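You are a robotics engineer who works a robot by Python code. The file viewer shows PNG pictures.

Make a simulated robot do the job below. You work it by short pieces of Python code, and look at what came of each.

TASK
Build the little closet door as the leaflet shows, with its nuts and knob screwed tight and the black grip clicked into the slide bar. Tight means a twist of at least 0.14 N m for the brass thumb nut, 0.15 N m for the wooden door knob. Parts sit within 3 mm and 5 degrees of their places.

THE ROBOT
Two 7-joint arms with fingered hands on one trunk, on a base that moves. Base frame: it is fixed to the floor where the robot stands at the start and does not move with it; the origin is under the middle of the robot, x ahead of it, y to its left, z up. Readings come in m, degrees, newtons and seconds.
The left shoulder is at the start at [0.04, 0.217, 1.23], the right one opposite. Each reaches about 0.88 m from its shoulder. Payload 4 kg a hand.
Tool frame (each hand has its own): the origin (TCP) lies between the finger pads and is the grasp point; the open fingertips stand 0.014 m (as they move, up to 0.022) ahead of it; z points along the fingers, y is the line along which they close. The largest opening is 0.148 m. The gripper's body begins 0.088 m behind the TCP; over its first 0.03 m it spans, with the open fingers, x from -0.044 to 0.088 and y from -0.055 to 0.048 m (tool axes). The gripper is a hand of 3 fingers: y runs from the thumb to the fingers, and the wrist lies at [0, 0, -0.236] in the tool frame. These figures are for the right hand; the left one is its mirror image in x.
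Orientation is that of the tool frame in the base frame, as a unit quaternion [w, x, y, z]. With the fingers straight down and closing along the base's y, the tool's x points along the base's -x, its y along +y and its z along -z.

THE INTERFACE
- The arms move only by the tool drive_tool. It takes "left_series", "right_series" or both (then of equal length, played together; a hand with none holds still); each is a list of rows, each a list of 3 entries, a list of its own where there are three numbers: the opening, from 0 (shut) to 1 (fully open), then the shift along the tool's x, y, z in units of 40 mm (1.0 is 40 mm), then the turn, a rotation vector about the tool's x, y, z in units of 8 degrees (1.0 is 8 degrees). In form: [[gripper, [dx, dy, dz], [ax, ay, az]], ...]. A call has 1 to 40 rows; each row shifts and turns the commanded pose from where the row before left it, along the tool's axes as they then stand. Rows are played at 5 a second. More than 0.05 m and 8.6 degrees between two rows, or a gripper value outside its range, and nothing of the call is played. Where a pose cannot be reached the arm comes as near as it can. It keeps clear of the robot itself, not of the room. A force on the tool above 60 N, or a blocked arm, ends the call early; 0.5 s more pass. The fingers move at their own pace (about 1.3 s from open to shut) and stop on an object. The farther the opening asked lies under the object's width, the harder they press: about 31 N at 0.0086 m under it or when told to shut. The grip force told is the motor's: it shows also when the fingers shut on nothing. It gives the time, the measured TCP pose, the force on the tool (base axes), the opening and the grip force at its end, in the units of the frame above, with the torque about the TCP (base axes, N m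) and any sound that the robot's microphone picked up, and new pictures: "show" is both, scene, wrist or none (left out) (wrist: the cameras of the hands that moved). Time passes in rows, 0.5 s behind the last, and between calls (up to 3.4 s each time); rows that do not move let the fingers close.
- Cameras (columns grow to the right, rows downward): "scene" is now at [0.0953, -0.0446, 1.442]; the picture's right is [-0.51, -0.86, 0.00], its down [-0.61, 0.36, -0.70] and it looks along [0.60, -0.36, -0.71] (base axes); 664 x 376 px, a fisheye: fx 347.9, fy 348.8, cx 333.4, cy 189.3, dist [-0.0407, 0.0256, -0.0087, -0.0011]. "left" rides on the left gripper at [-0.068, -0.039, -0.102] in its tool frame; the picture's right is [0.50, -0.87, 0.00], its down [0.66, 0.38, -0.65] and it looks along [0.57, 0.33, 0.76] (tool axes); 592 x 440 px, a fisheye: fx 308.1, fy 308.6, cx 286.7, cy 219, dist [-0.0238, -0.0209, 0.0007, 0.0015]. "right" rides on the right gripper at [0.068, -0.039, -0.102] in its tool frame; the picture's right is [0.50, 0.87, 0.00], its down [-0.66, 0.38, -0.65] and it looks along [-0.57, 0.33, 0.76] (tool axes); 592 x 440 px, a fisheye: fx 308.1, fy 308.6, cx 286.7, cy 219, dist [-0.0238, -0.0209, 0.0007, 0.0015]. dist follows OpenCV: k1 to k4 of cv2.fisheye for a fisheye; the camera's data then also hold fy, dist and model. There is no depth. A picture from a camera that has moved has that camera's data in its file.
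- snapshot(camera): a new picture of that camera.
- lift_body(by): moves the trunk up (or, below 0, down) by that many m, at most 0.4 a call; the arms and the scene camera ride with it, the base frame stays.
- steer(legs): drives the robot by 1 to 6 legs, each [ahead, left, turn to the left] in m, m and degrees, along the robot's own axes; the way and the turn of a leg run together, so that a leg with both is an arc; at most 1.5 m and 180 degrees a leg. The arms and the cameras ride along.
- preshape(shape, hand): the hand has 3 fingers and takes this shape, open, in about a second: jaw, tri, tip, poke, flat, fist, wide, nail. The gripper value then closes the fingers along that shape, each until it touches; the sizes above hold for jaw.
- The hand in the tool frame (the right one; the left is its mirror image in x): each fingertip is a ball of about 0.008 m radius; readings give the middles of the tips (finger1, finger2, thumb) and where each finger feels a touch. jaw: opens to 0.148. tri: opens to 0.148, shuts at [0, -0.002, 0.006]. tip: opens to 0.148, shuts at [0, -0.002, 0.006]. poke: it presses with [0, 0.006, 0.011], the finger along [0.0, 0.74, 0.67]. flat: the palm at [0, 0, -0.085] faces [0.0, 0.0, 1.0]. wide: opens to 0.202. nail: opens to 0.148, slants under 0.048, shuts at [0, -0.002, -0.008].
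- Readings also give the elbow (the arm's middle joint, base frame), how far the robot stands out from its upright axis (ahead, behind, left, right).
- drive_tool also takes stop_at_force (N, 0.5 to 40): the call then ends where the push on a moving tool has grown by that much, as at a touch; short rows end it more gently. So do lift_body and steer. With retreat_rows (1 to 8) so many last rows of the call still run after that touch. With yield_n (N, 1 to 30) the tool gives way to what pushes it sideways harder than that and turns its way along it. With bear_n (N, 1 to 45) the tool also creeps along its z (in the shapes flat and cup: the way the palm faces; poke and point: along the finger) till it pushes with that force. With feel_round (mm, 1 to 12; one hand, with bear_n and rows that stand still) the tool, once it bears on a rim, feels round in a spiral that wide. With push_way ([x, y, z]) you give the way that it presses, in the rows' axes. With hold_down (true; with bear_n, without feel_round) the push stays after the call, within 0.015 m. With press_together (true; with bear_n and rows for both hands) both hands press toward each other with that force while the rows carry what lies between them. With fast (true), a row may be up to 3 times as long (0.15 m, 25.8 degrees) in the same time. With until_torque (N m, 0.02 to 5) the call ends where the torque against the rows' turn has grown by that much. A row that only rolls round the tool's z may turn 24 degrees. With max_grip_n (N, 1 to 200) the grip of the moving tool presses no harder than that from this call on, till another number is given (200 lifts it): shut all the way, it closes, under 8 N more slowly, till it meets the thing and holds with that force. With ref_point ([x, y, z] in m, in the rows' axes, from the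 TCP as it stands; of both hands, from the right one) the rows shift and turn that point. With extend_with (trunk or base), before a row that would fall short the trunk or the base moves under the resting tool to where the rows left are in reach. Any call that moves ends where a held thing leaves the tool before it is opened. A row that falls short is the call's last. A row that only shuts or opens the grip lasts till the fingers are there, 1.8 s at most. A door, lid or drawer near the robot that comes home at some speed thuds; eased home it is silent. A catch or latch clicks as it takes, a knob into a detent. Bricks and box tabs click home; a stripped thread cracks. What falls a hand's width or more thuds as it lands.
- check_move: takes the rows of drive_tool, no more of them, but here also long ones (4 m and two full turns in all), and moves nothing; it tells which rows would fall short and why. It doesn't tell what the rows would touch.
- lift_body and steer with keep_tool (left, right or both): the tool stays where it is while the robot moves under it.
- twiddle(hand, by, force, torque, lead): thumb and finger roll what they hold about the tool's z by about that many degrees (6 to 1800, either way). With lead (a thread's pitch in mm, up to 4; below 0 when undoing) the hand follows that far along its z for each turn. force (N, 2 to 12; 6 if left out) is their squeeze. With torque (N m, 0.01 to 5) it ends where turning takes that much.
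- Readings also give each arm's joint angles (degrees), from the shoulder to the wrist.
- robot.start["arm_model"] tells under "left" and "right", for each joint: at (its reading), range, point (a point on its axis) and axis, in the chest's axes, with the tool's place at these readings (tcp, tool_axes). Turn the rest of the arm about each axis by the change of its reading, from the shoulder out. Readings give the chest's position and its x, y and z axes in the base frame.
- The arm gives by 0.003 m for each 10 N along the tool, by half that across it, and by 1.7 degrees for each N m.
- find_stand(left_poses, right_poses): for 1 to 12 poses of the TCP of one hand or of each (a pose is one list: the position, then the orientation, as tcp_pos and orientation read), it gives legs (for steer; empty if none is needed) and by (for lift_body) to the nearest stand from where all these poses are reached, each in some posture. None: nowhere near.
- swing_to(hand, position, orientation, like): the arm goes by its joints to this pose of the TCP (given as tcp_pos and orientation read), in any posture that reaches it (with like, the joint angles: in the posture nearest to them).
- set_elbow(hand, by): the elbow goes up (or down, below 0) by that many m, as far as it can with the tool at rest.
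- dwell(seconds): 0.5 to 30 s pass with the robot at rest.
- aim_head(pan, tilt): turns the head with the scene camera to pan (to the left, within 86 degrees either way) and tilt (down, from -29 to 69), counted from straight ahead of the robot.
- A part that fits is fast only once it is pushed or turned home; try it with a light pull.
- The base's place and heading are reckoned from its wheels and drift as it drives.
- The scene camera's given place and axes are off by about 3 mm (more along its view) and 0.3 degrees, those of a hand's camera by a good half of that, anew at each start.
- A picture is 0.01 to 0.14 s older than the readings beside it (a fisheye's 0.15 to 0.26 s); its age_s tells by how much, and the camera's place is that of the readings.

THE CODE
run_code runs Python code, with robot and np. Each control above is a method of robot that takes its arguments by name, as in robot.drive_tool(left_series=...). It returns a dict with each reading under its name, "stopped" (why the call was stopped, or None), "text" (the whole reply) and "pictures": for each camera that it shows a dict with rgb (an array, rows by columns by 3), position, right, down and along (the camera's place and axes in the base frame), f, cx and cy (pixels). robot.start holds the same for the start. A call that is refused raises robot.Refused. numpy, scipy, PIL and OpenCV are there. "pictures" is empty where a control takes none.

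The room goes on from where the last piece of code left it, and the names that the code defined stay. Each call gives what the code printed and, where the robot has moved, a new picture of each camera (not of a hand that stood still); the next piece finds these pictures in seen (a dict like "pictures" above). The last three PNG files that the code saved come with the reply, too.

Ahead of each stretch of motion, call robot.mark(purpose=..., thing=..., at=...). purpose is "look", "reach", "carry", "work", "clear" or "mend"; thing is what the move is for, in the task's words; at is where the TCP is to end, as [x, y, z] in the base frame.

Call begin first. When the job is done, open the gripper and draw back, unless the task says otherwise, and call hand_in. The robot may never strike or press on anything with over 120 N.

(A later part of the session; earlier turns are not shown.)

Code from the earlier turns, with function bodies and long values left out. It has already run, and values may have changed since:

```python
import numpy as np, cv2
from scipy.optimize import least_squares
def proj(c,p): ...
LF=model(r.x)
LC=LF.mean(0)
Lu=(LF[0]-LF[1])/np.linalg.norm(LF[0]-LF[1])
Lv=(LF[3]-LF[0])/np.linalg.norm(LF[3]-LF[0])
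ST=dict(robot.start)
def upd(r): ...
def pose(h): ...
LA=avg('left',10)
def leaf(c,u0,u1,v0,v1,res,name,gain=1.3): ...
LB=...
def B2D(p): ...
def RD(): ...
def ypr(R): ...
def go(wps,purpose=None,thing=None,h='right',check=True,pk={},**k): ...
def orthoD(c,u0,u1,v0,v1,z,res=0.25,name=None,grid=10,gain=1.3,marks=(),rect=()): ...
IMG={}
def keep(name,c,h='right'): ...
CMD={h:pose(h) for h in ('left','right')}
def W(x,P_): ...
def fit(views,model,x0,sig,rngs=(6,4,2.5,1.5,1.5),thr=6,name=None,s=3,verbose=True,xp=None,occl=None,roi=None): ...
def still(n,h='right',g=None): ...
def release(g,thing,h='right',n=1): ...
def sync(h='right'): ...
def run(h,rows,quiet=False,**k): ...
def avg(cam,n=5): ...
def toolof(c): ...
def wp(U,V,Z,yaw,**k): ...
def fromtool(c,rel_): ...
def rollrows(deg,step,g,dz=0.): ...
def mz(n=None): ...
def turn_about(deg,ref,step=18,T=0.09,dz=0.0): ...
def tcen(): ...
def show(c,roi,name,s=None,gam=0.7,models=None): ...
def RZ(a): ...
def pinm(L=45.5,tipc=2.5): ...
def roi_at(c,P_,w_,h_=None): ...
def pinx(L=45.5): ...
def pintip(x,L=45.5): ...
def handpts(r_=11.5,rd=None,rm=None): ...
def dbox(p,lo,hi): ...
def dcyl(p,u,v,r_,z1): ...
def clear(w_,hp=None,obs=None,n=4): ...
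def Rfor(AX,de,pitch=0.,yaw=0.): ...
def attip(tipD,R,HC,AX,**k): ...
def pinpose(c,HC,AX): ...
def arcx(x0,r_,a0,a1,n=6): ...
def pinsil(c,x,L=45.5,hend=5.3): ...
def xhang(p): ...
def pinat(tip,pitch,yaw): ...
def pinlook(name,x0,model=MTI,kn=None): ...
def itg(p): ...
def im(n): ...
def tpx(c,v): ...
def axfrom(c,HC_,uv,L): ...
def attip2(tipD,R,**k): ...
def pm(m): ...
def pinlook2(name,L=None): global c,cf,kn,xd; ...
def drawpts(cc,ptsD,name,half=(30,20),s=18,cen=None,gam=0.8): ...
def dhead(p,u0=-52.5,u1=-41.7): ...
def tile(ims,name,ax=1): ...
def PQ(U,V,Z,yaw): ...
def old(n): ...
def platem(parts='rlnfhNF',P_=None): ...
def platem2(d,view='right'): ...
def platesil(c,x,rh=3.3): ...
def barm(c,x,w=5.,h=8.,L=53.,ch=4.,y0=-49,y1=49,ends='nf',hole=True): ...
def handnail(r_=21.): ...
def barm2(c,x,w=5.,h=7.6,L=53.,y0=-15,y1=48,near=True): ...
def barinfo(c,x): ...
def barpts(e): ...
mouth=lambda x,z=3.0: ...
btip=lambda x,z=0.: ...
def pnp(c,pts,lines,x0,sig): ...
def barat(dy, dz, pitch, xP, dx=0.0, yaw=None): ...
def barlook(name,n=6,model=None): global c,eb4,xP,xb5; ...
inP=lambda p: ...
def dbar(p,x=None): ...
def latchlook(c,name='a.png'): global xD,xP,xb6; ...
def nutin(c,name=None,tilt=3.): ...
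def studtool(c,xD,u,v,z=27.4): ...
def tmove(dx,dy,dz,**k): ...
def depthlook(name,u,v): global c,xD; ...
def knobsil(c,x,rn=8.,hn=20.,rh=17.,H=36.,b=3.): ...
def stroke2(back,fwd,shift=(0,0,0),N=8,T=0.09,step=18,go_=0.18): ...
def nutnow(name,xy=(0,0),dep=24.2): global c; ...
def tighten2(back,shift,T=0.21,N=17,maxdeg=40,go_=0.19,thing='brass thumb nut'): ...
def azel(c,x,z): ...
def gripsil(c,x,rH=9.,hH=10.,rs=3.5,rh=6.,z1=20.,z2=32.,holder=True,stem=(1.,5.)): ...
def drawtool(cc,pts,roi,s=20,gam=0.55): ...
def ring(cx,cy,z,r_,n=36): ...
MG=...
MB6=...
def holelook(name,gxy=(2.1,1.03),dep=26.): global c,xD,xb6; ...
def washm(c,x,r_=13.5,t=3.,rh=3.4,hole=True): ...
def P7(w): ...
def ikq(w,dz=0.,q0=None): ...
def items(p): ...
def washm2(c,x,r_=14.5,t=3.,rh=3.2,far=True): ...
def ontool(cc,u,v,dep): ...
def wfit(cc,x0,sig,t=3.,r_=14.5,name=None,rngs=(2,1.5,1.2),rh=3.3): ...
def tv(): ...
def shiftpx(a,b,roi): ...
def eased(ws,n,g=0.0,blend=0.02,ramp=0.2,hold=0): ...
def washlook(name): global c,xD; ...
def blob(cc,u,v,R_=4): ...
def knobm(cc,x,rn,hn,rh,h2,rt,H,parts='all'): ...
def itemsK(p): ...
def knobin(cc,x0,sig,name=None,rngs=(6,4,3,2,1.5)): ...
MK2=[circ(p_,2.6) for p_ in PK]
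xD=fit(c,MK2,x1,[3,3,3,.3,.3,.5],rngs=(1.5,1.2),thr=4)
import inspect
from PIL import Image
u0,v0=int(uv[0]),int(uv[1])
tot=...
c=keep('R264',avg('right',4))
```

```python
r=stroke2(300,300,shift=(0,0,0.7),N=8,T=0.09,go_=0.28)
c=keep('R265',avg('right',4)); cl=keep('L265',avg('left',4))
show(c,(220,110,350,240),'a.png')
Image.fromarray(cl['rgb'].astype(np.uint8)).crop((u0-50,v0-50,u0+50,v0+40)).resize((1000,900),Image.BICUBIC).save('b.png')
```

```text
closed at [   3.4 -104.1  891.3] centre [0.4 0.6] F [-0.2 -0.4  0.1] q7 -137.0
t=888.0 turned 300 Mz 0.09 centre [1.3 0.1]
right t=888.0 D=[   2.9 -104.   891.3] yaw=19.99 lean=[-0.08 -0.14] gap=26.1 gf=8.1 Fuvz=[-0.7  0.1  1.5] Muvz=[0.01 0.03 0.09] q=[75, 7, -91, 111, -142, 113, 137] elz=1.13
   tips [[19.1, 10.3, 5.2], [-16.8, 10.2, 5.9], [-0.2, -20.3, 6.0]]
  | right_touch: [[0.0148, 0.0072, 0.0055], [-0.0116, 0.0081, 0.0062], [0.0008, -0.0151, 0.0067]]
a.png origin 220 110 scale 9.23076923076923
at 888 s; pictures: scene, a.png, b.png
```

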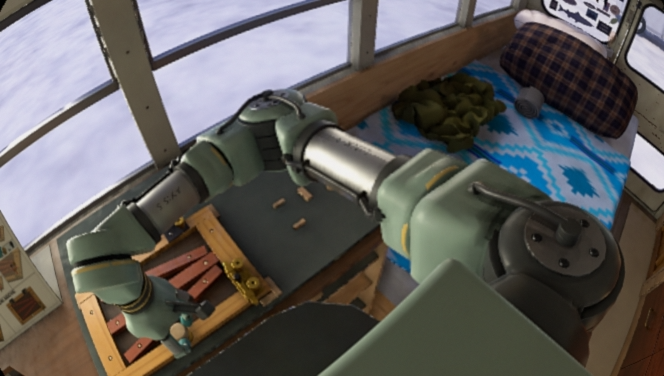

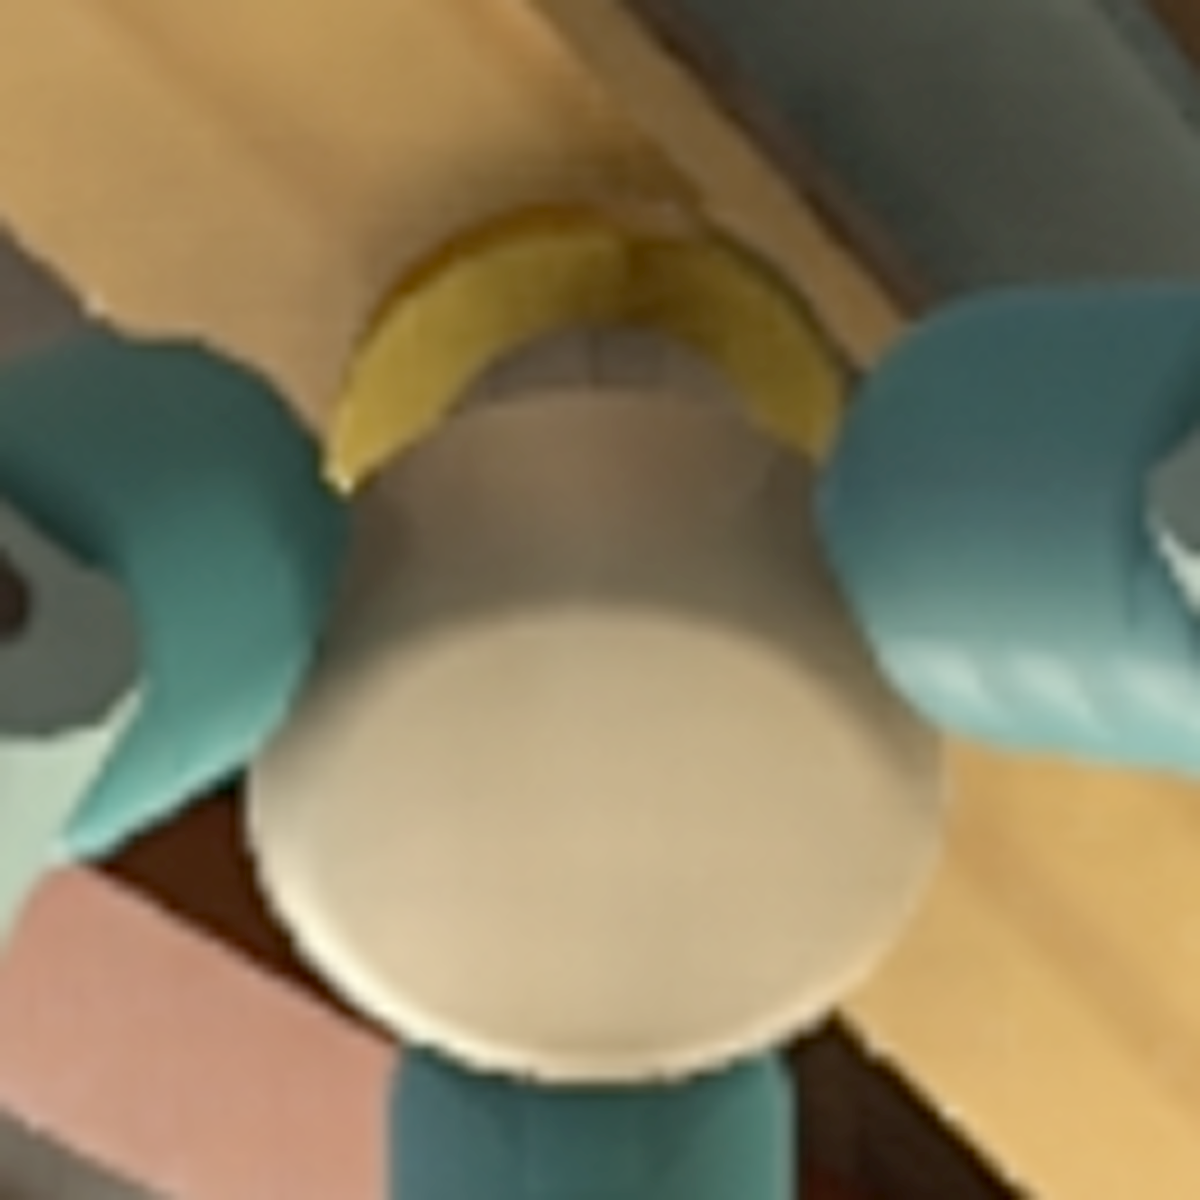

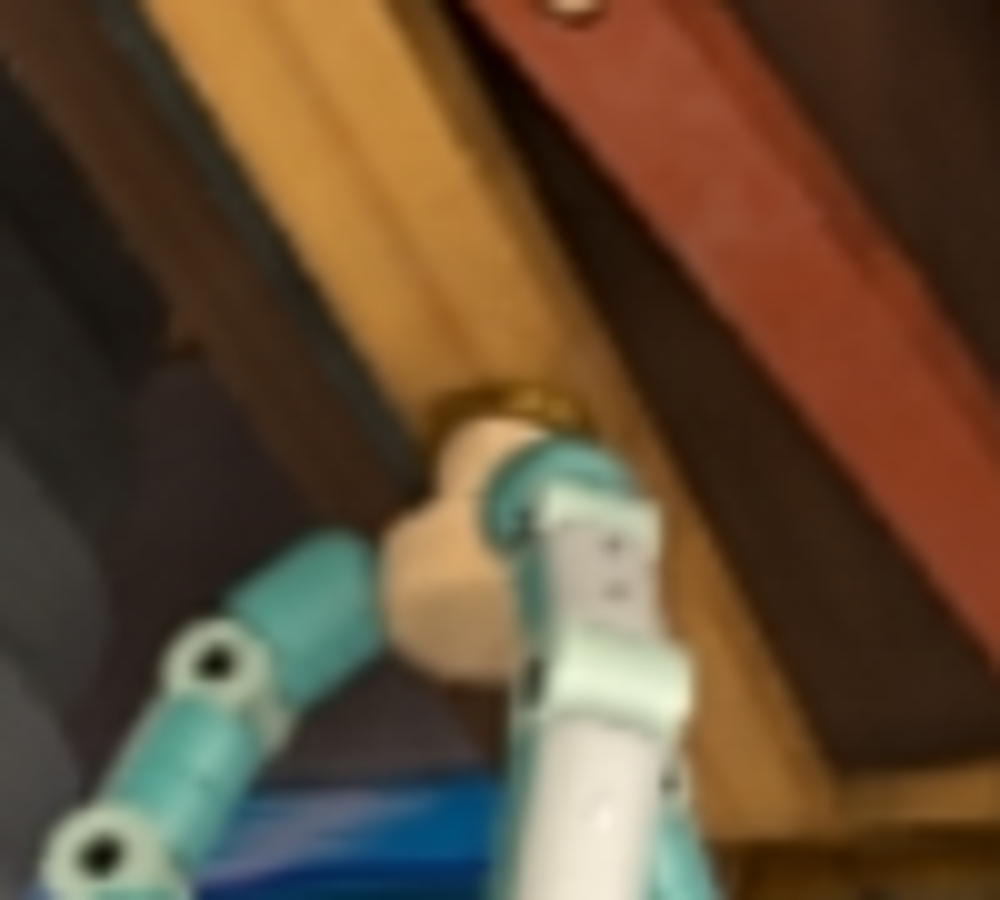

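```python
m0=mz(); y0=ypr(pose('right')[1])[0]
r=run('right',still(2,g=0.0),max_grip_n=15); m1=mz(); print(m0,m1)
r=run('right',rollrows(28,3.5,0.0),until_torque=max(0.06,0.21-(m0+m1)/2))
print('turned',(y0-ypr(pose('right')[1])[0])%360,'Mz',mz())
upd(robot.dwell(seconds=0.5)); print('Mz',mz(),ST['right_joint angles'],tcen())
```

```text
right t=888.5 D=[   3.1 -104.   891.1] yaw=19.99 lean=[-0.18 -0.18] gap=26.5 gf=15.0 Fuvz=[-1.1 -0.2  0.1] Muvz=[0.02 0.04 0.07] q=[75, 7, -91, 112, -142, 113, 137] elz=1.12
   tips [[19.1, 10.3, 5.2], [-16.2, 10.4, 5.2], [0.6, -20.2, 4.8]]
  | right_mean force: [1.06, 0.68, 0.15]
  | right_touch: [[0.0151, 0.008, 0.0059], [-0.0117, 0.0074, 0.0065], [-0.0008, -0.0137, 0.006]]
0.09 0.07
right t=890.9 D=[   3.5 -104.6  889.7] yaw=-7.77 lean=[ 0.01 -0.23] gap=26.5 gf=14.7 Fuvz=[-1.1  0.4  0.2] Muvz=[0.04 0.07 0.15] q=[71, 7, -87, 112, -148, 120, 160] elz=1.10
   tips [[19.1, 10.3, 5.2], [-16.2, 10.4, 5.2], [0.0, -19.6, 5.3]]
  | right_touch: [[0.0144, 0.008, 0.0056], [-0.0115, 0.0085, 0.0064], [0.0007, -0.0143, 0.0059]]
turned 27.759999999999998 Mz 0.15
Mz 0.13 [71.3, 7.2, -86.9, 111.5, -148.0, 119.9, 159.9] [0.9257 1.1471]
at 891 s; pictures: scene, right
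```

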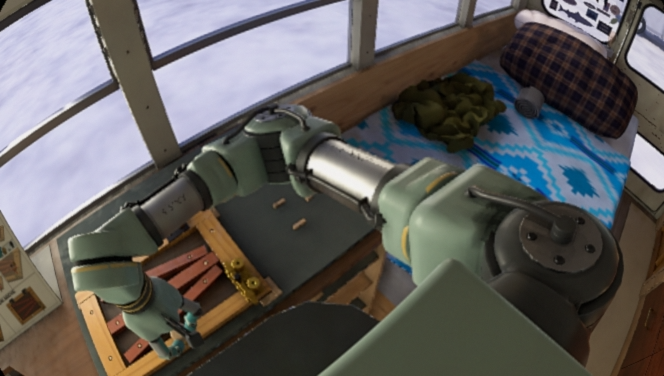

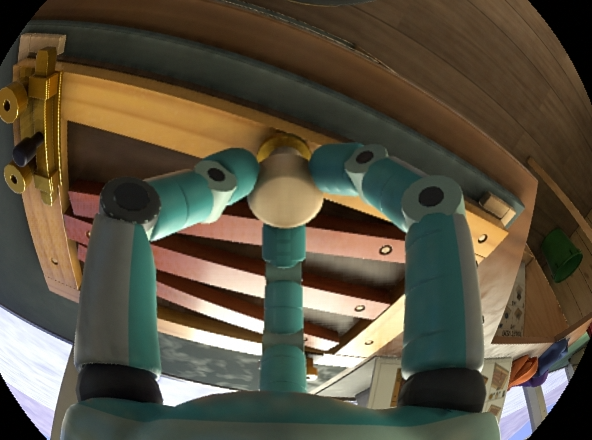

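```python
r=tighten2(80,(0.7,0.8,0.0),T=0.215,N=16,maxdeg=72,go_=0.28,thing='wooden door knob')
ms=[mz()]
upd(robot.dwell(seconds=0.5)); ms.append(mz()); print(ms,ST['right_joint angles'],tcen())
```

```text
right t=896.0 D=[   1.7 -104.6  891.5] yaw=71.97 lean=[ 0.24 -0.25] gap=25.5 gf=11.0 Fuvz=[ 0.3  1.4 -0.6] Muvz=[ 0.01 -0.02  0.03] q=[82, 6, -99, 111, -132, 101, 93] elz=1.16
   tips [[17.5, 11.6, 5.7], [-16.2, 10.4, 5.2], [0.2, -19.7, 6.4]]
  | right_mean force: [0.19, -0.05, 0.41]
  | right_touch: [[0.0135, 0.0082, 0.0058], [-0.013, 0.0073, 0.0053], [0.0, -0.0148, 0.0062]]
[0.5007 0.3681]
right t=898.2 D=[   1.8 -104.1  891.4] yaw=52.41 lean=[ 0.16 -0.03] gap=26.1 gf=15.9 Fuvz=[-1.9  1.4 -0.2] Muvz=[0.02 0.01 0.17] q=[80, 6, -96, 111, -136, 106, 110] elz=1.15
   tips [[19.2, 9.3, 4.7], [-15.7, 11.5, 5.1], [0.0, -19.4, 5.7]]
  STOPPED: stopped in row 6 (right hand): the torque grew by the amount asked; the commanded pose is now the measured one
  | right_touch: [[0.0151, 0.0077, 0.0057], [-0.0116, 0.0077, 0.0062], [0.001, -0.0149, 0.0057]]
  | stopped in row 6 (right hand): the torque grew by the amount asked; the commanded pose is now the measured one
turned 19.560000000000002 Mz 0.17
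[np.float64(0.17), np.float64(0.21)] [79.8, 6.5, -96.2, 111.2, -135.6, 105.4, 110.1] [0.5344 0.874 ]
at 899 s; pictures: scene, right
```

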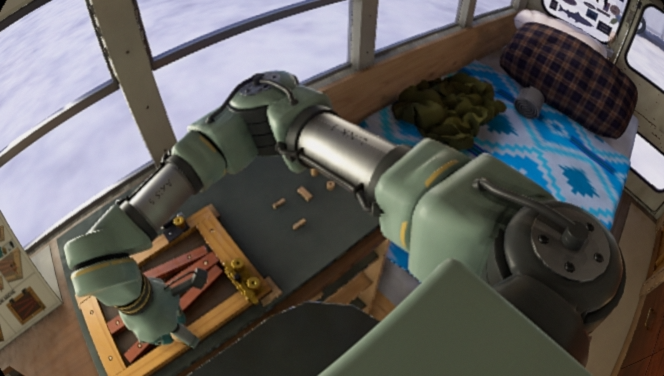

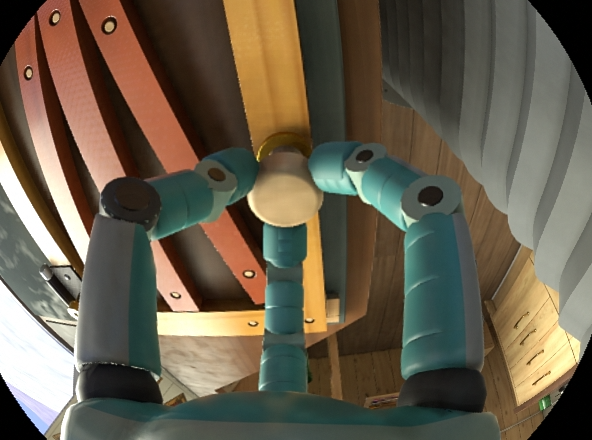

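```python
for i in range(4):
    upd(robot.dwell(seconds=0.5)); ms.append(mz())
print(np.round(ms,2),np.mean(ms))
```

```text
[0.17 0.21 0.15 0.16 0.19 0.22] 0.18333333333333335
at 901 s; pictures: scene
```

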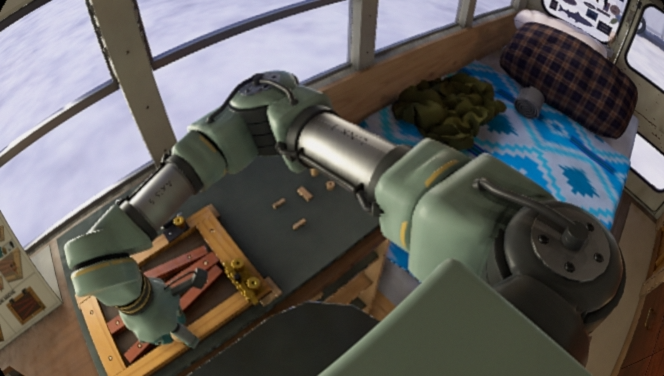

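```python
sync(); y0=ypr(pose('right')[1])[0]
r=run('right',rollrows(15,3,0.0),until_torque=0.13)
print('turned',(y0-ypr(pose('right')[1])[0])%360)
ms=[mz()]
for i in range(3):
    upd(robot.dwell(seconds=0.5)); ms.append(mz())
print(np.round(ms,2),np.mean(ms),tcen())
```

```text
right t=902.6 D=[   2.  -104.   891.4] yaw=37.80 lean=[ 0.2  -0.16] gap=26.3 gf=16.3 Fuvz=[3.2 2.5 0.4] Muvz=[ 0.02 -0.    0.32] q=[78, 6, -94, 111, -138, 109, 122] elz=1.14
   tips [[19.2, 9.3, 4.7], [-16.3, 9.3, 5.1], [-0.8, -19.0, 5.6]]
  | right_touch: [[0.0149, 0.0079, 0.0061], [-0.0114, 0.0077, 0.0061], [0.0007, -0.0139, 0.0062]]
turned 14.75
[0.32 0.32 0.32 0.31] 0.3175 [1.77   0.6024]
at 904 s; pictures: scene, right
```

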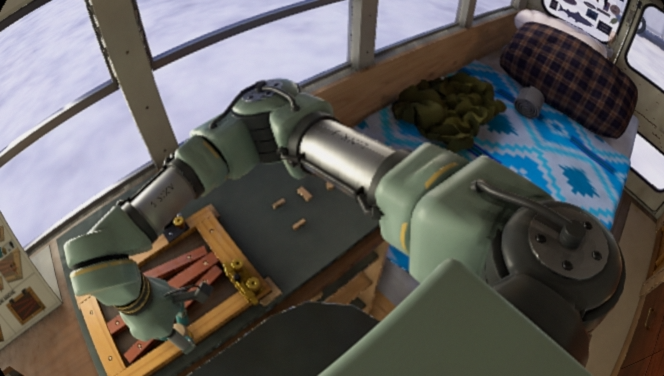

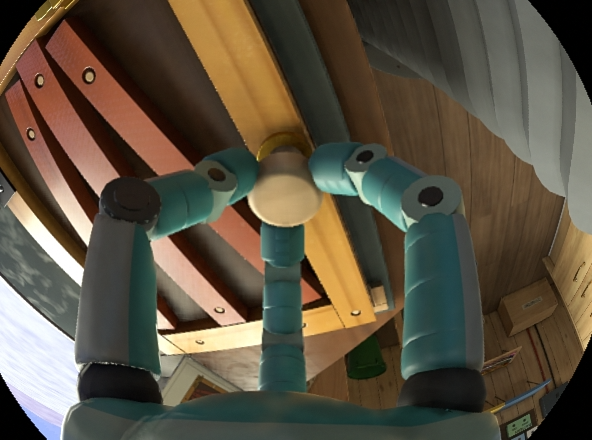

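```python
print([l for l in r['text'].split('\n') if 'sound' in l.lower() or 'crack' in l.lower() or 'hear' in l.lower()])
release(0.32,'wooden door knob'); sync()
p=B2D(CMD['right'][0]); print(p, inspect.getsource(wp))
r=go([wp(p[0],p[1],p[2]+30,38,g=0.34),wp(60,-95,985,42,g=0.8),wp(235,-50,1010,50,g=1.0)],'clear','wooden door knob',pk=dict(v=0.16,still=1))
upd(robot.dwell(seconds=0.5))
c=keep('R270',avg('right',5)); cl=keep('L270',avg('left',5)); cs=keep('S270',avg('scene',5))
show(c,(0,0,592,440),'a.png',s=2.2); show(cl,(0,0,592,440),'b.png',s=2.2); show(cs,(50,170,330,376),'c.png')
```

```text
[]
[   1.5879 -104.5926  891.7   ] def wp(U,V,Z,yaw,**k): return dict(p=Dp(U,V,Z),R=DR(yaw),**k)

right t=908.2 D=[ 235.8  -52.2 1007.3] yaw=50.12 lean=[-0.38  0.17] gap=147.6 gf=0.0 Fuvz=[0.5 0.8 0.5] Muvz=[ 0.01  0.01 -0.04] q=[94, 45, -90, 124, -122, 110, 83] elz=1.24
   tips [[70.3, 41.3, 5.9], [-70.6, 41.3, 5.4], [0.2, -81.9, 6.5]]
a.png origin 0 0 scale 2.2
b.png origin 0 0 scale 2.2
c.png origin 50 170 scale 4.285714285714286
at 909 s; pictures: scene, right, a.png, b.png, c.png
```

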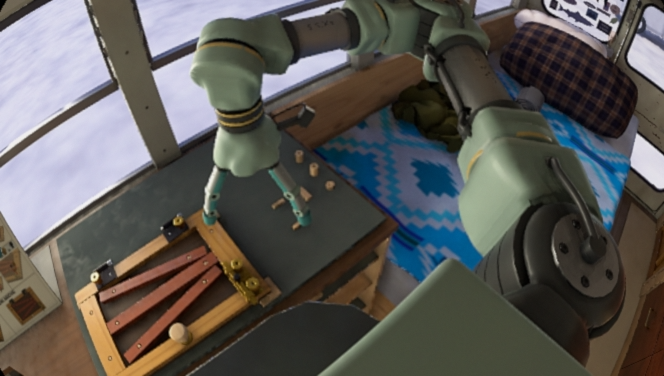

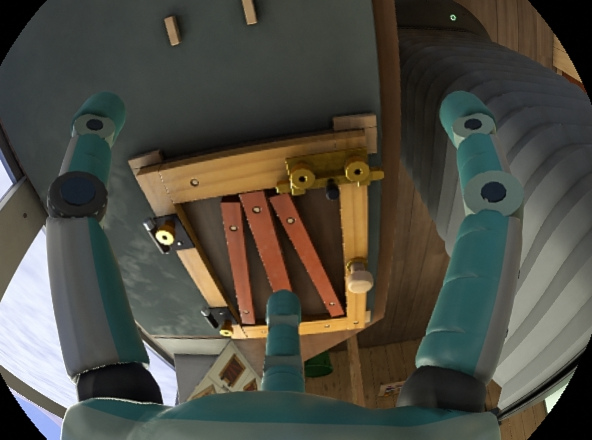

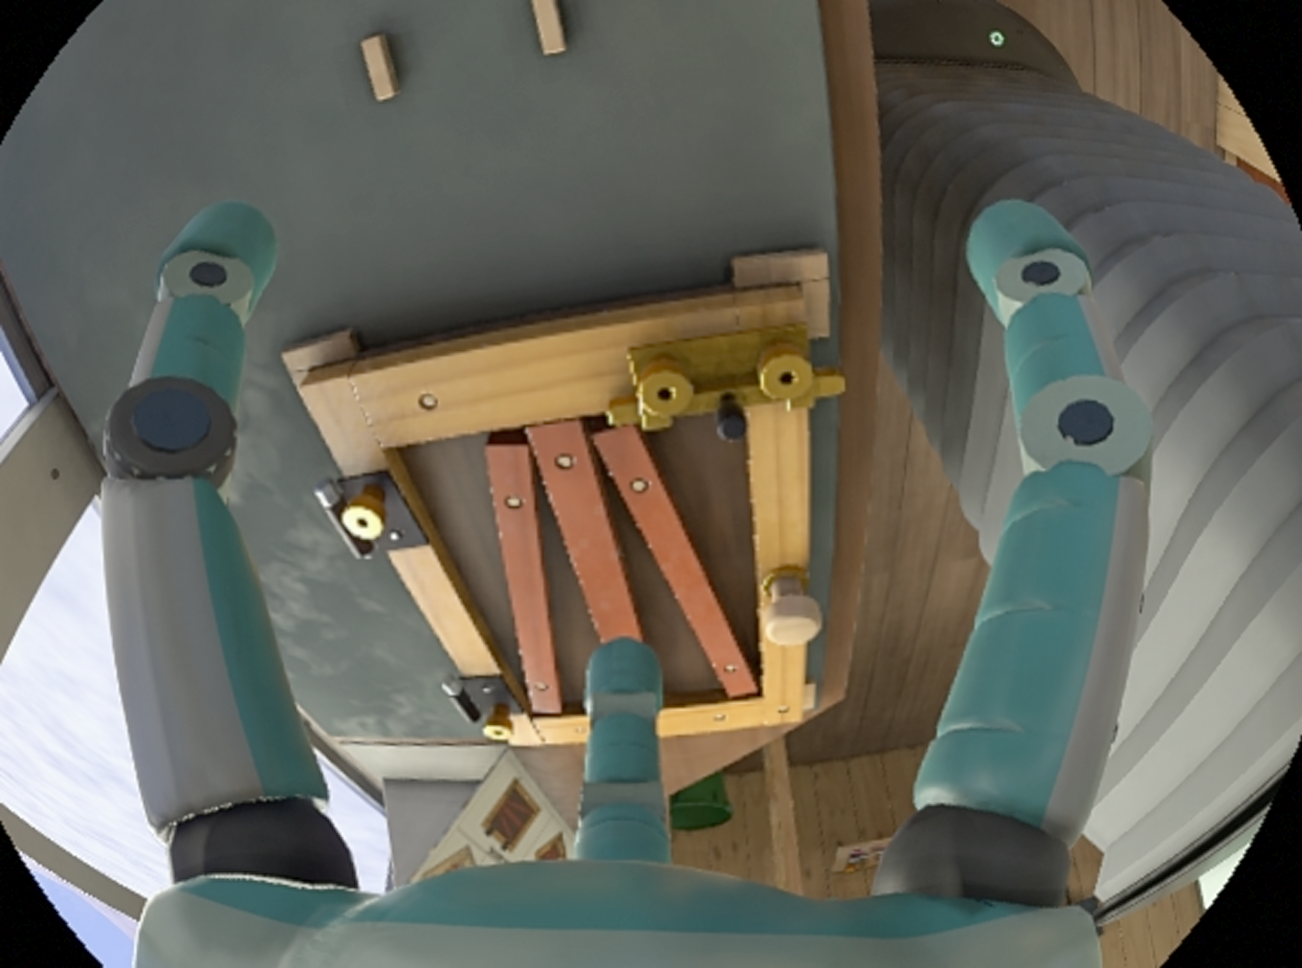

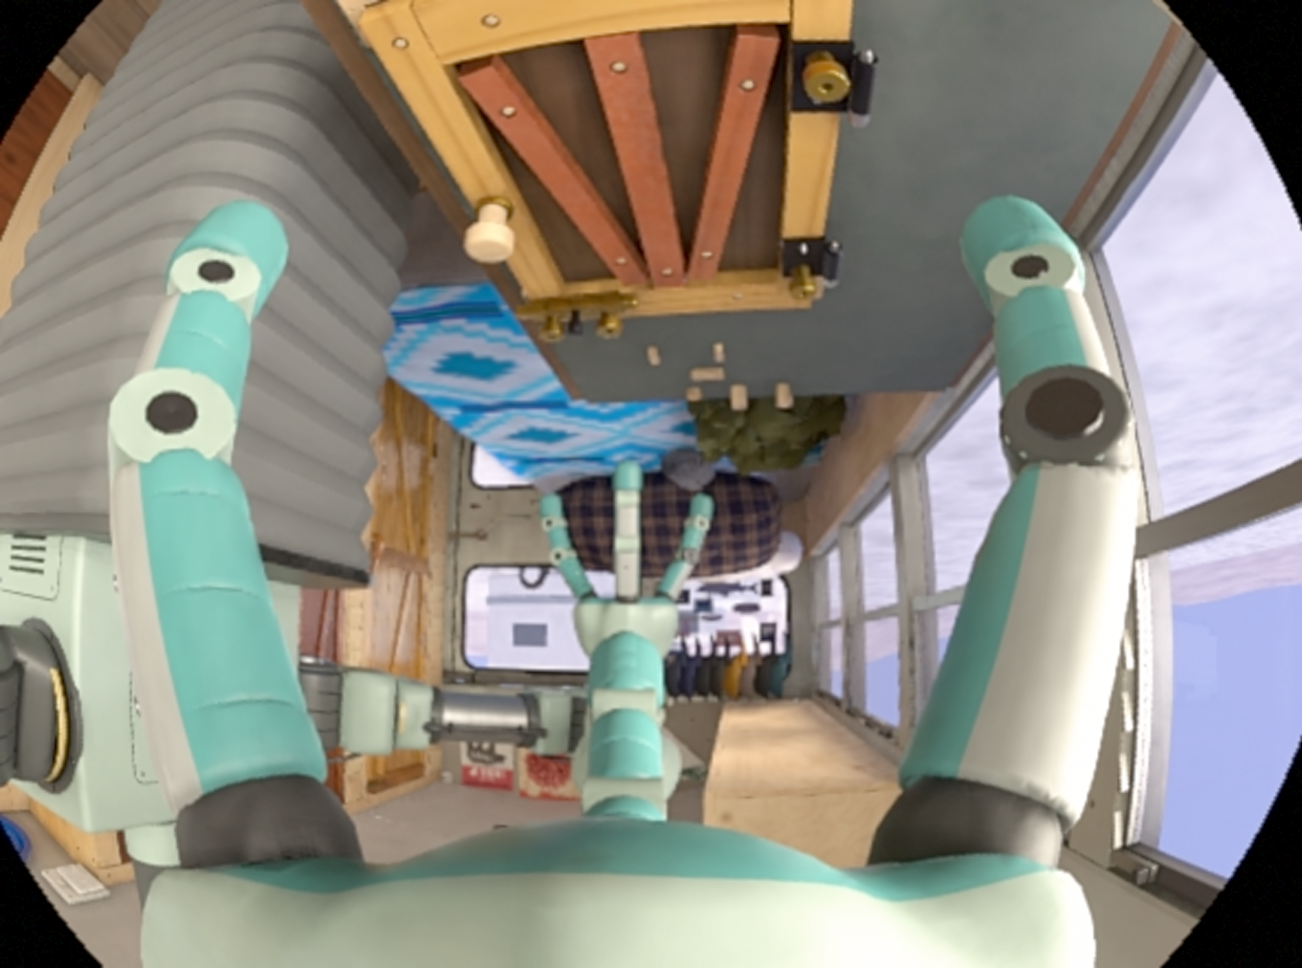

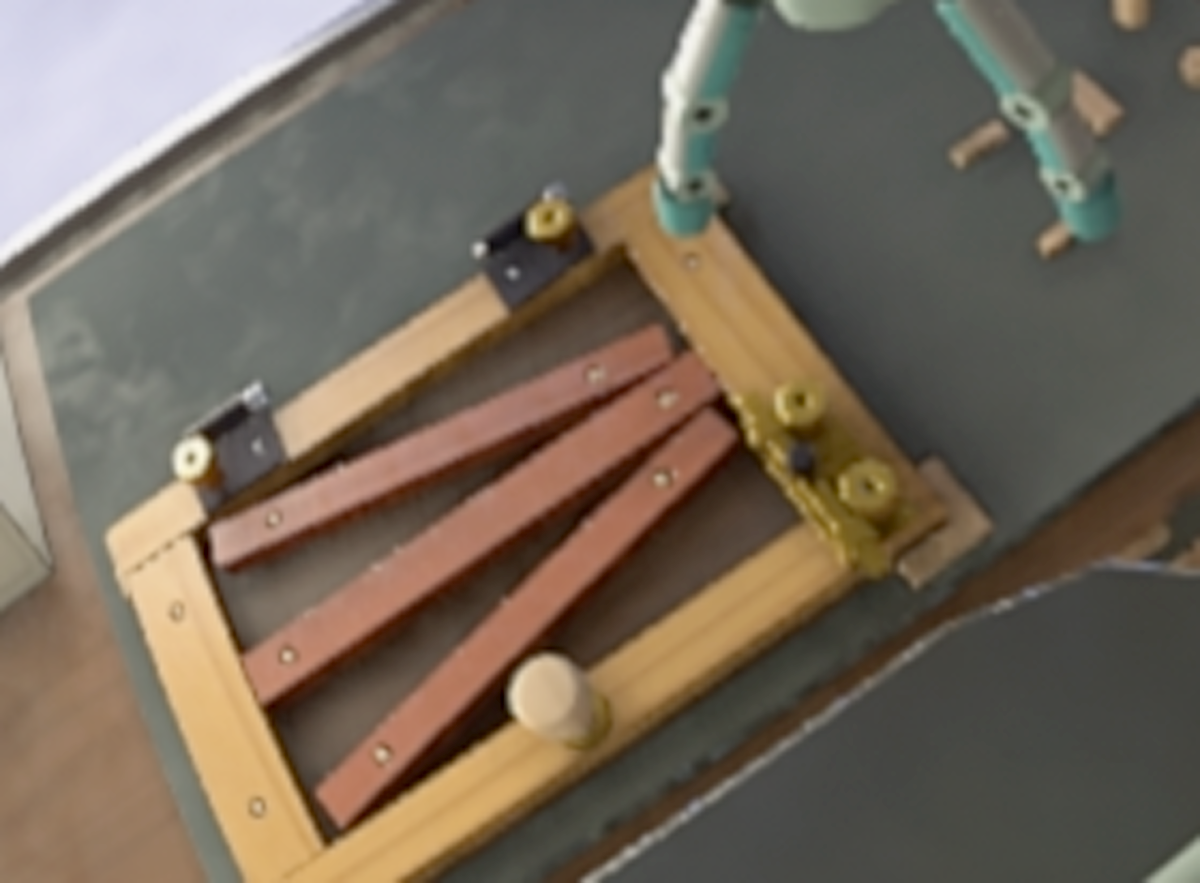

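```python
import glob
print(sorted(glob.glob('*.png'))[:80])
x=fit(c,MK2,xD,[2,2,1.5,.3,.3,.3],rngs=(3,2,1.5,1.5))
show(c,(265,135,395,215),'a.png')
show(cl,(345,5,410,145),'b.png')
show(cl,(195,75,300,165),'c.png')
```

```text
['R86.png', 'R87.png', 'R88.png', 'a.png', 'b.png', 'c.png', 'l.png', 'r.png', 's.png', 't.png']
fit [  3.94   0.96 838.53  -0.18  -0.3    0.03] sd [0.53 0.19 0.5  0.19 0.12 0.09] n 152 med 0.14
a.png origin 265 135 scale 9.23076923076923
b.png origin 345 5 scale 8.571428571428571
c.png origin 195 75 scale 11.428571428571429
at 909 s; pictures: a.png, b.png, c.png
```

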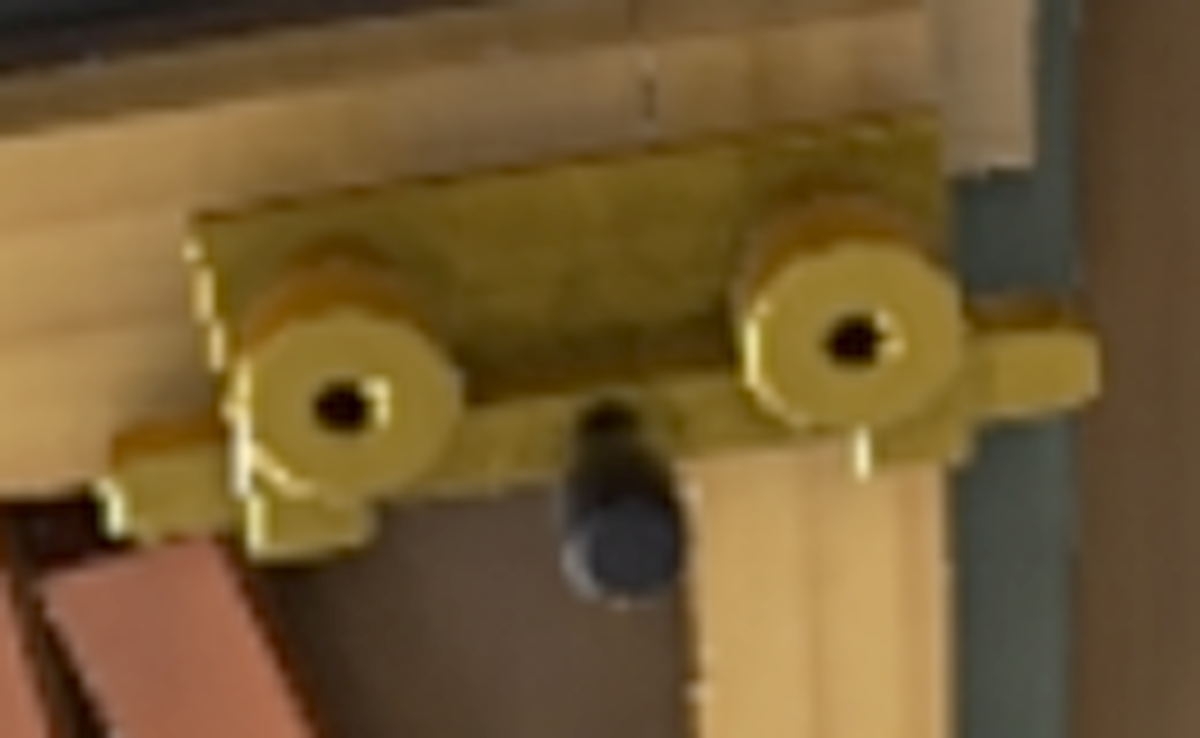

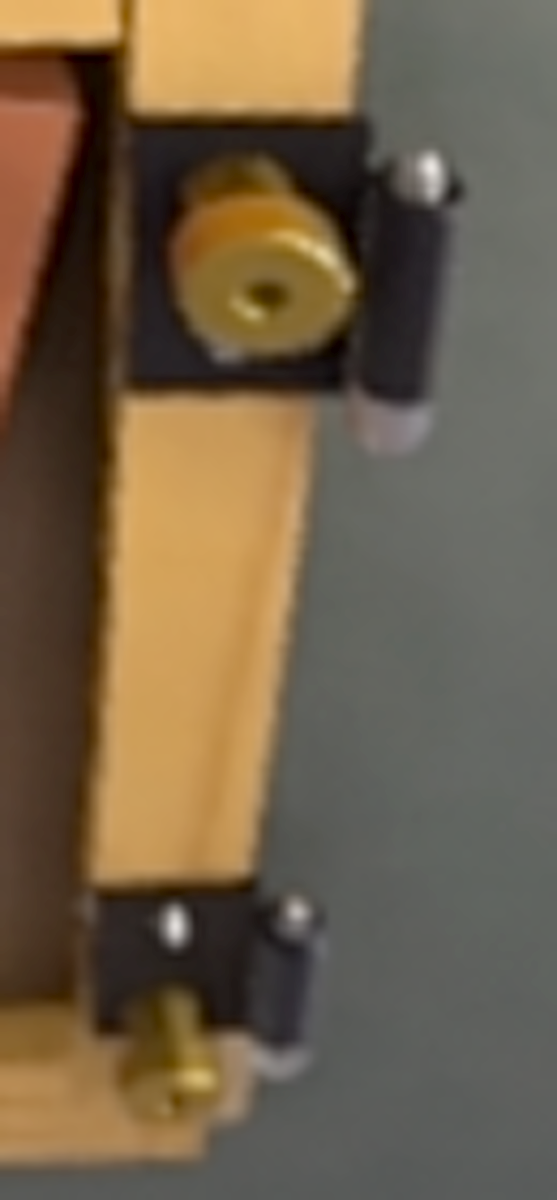

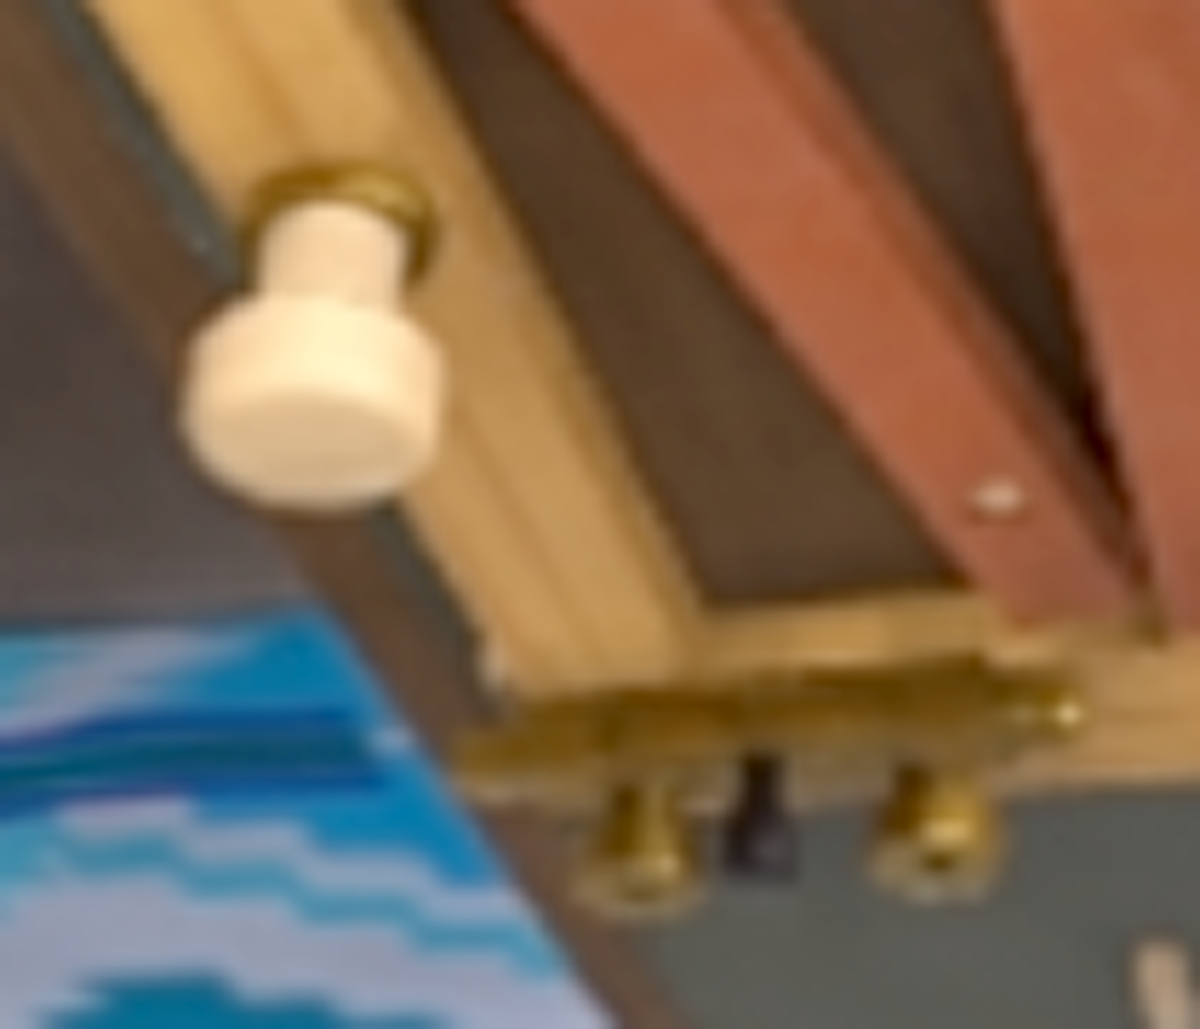

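```python
print([k for k in IMG.keys()][:60]); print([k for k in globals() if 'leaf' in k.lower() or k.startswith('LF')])
# grip foot and nut tops in door coordinates, through the fitted door pose
def indoor(c,x,u,v,z):
    so=least_squares(lambda q: proj(c,W(x,np.array([[q[0],q[1],z]])))[0]-[u,v],[140,-80]); return so.x.round(1)
def pp(X,Y): return (265+(X+.5)/9.2308-.5,135+(Y+.5)/9.2308-.5)
for nm,(X,Y) in dict(nutfar=(345,405),nutnear=(853,340),griptop=(622,553)).items():
    for z in (40,45,50,55): print(nm,z,indoor(c,x,*pp(X,Y),z),end=' | ')
    print()
print('MB6',len(MB6),'MG',len(MG)); print(MB6[:6]); print(MG[:3])
```

```text
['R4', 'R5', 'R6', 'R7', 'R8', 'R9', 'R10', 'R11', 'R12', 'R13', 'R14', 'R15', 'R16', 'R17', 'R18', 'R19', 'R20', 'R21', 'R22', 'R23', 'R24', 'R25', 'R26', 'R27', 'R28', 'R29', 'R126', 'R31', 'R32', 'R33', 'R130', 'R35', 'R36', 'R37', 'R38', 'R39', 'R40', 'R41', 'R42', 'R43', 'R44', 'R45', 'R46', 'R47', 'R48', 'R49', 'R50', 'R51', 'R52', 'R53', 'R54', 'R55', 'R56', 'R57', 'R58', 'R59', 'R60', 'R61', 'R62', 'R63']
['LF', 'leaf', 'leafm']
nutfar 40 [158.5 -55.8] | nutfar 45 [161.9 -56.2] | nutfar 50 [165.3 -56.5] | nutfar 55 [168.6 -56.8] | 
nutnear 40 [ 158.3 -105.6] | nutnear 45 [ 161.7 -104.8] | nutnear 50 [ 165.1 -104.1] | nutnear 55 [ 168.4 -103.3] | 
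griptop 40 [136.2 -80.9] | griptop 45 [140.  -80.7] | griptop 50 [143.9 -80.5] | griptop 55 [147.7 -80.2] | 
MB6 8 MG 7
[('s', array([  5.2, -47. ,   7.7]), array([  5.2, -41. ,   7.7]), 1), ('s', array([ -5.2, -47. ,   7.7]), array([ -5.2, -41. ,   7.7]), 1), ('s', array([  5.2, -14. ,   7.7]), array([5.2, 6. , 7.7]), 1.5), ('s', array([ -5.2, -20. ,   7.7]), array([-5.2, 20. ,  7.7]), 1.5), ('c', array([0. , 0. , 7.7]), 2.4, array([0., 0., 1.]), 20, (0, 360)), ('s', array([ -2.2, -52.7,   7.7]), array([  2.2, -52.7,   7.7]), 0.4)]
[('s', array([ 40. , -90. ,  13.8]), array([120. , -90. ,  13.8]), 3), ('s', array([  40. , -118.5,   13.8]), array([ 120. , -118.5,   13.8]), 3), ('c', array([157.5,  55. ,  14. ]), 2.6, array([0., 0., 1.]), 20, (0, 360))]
at 909 s; pictures: none, as the robot has not moved
```

```python
print(LC,Lu,Lv)
w_=np.linalg.norm(LF[1]-LF[0])/2; h_=np.linalg.norm(LF[2]-LF[1])/2
sc=np.linalg.norm(Lu)
leaf(LA,-w_/sc,w_/sc,-h_/sc,h_/sc,0.0003/sc,'a.png'); leaf(LB,-w_/sc,w_/sc,-h_/sc,h_/sc,0.0003/sc,'b.png')
_=orthoD(cs,-210,210,-150,160,856,res=0.35,name='c.png',grid=0)
```

```text
[0.9287 0.2668 0.9534] [-0.2558 -0.9667  0.    ] [ 0.4833 -0.1279  0.8661]
at 909 s; pictures: a.png, b.png, c.png
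```

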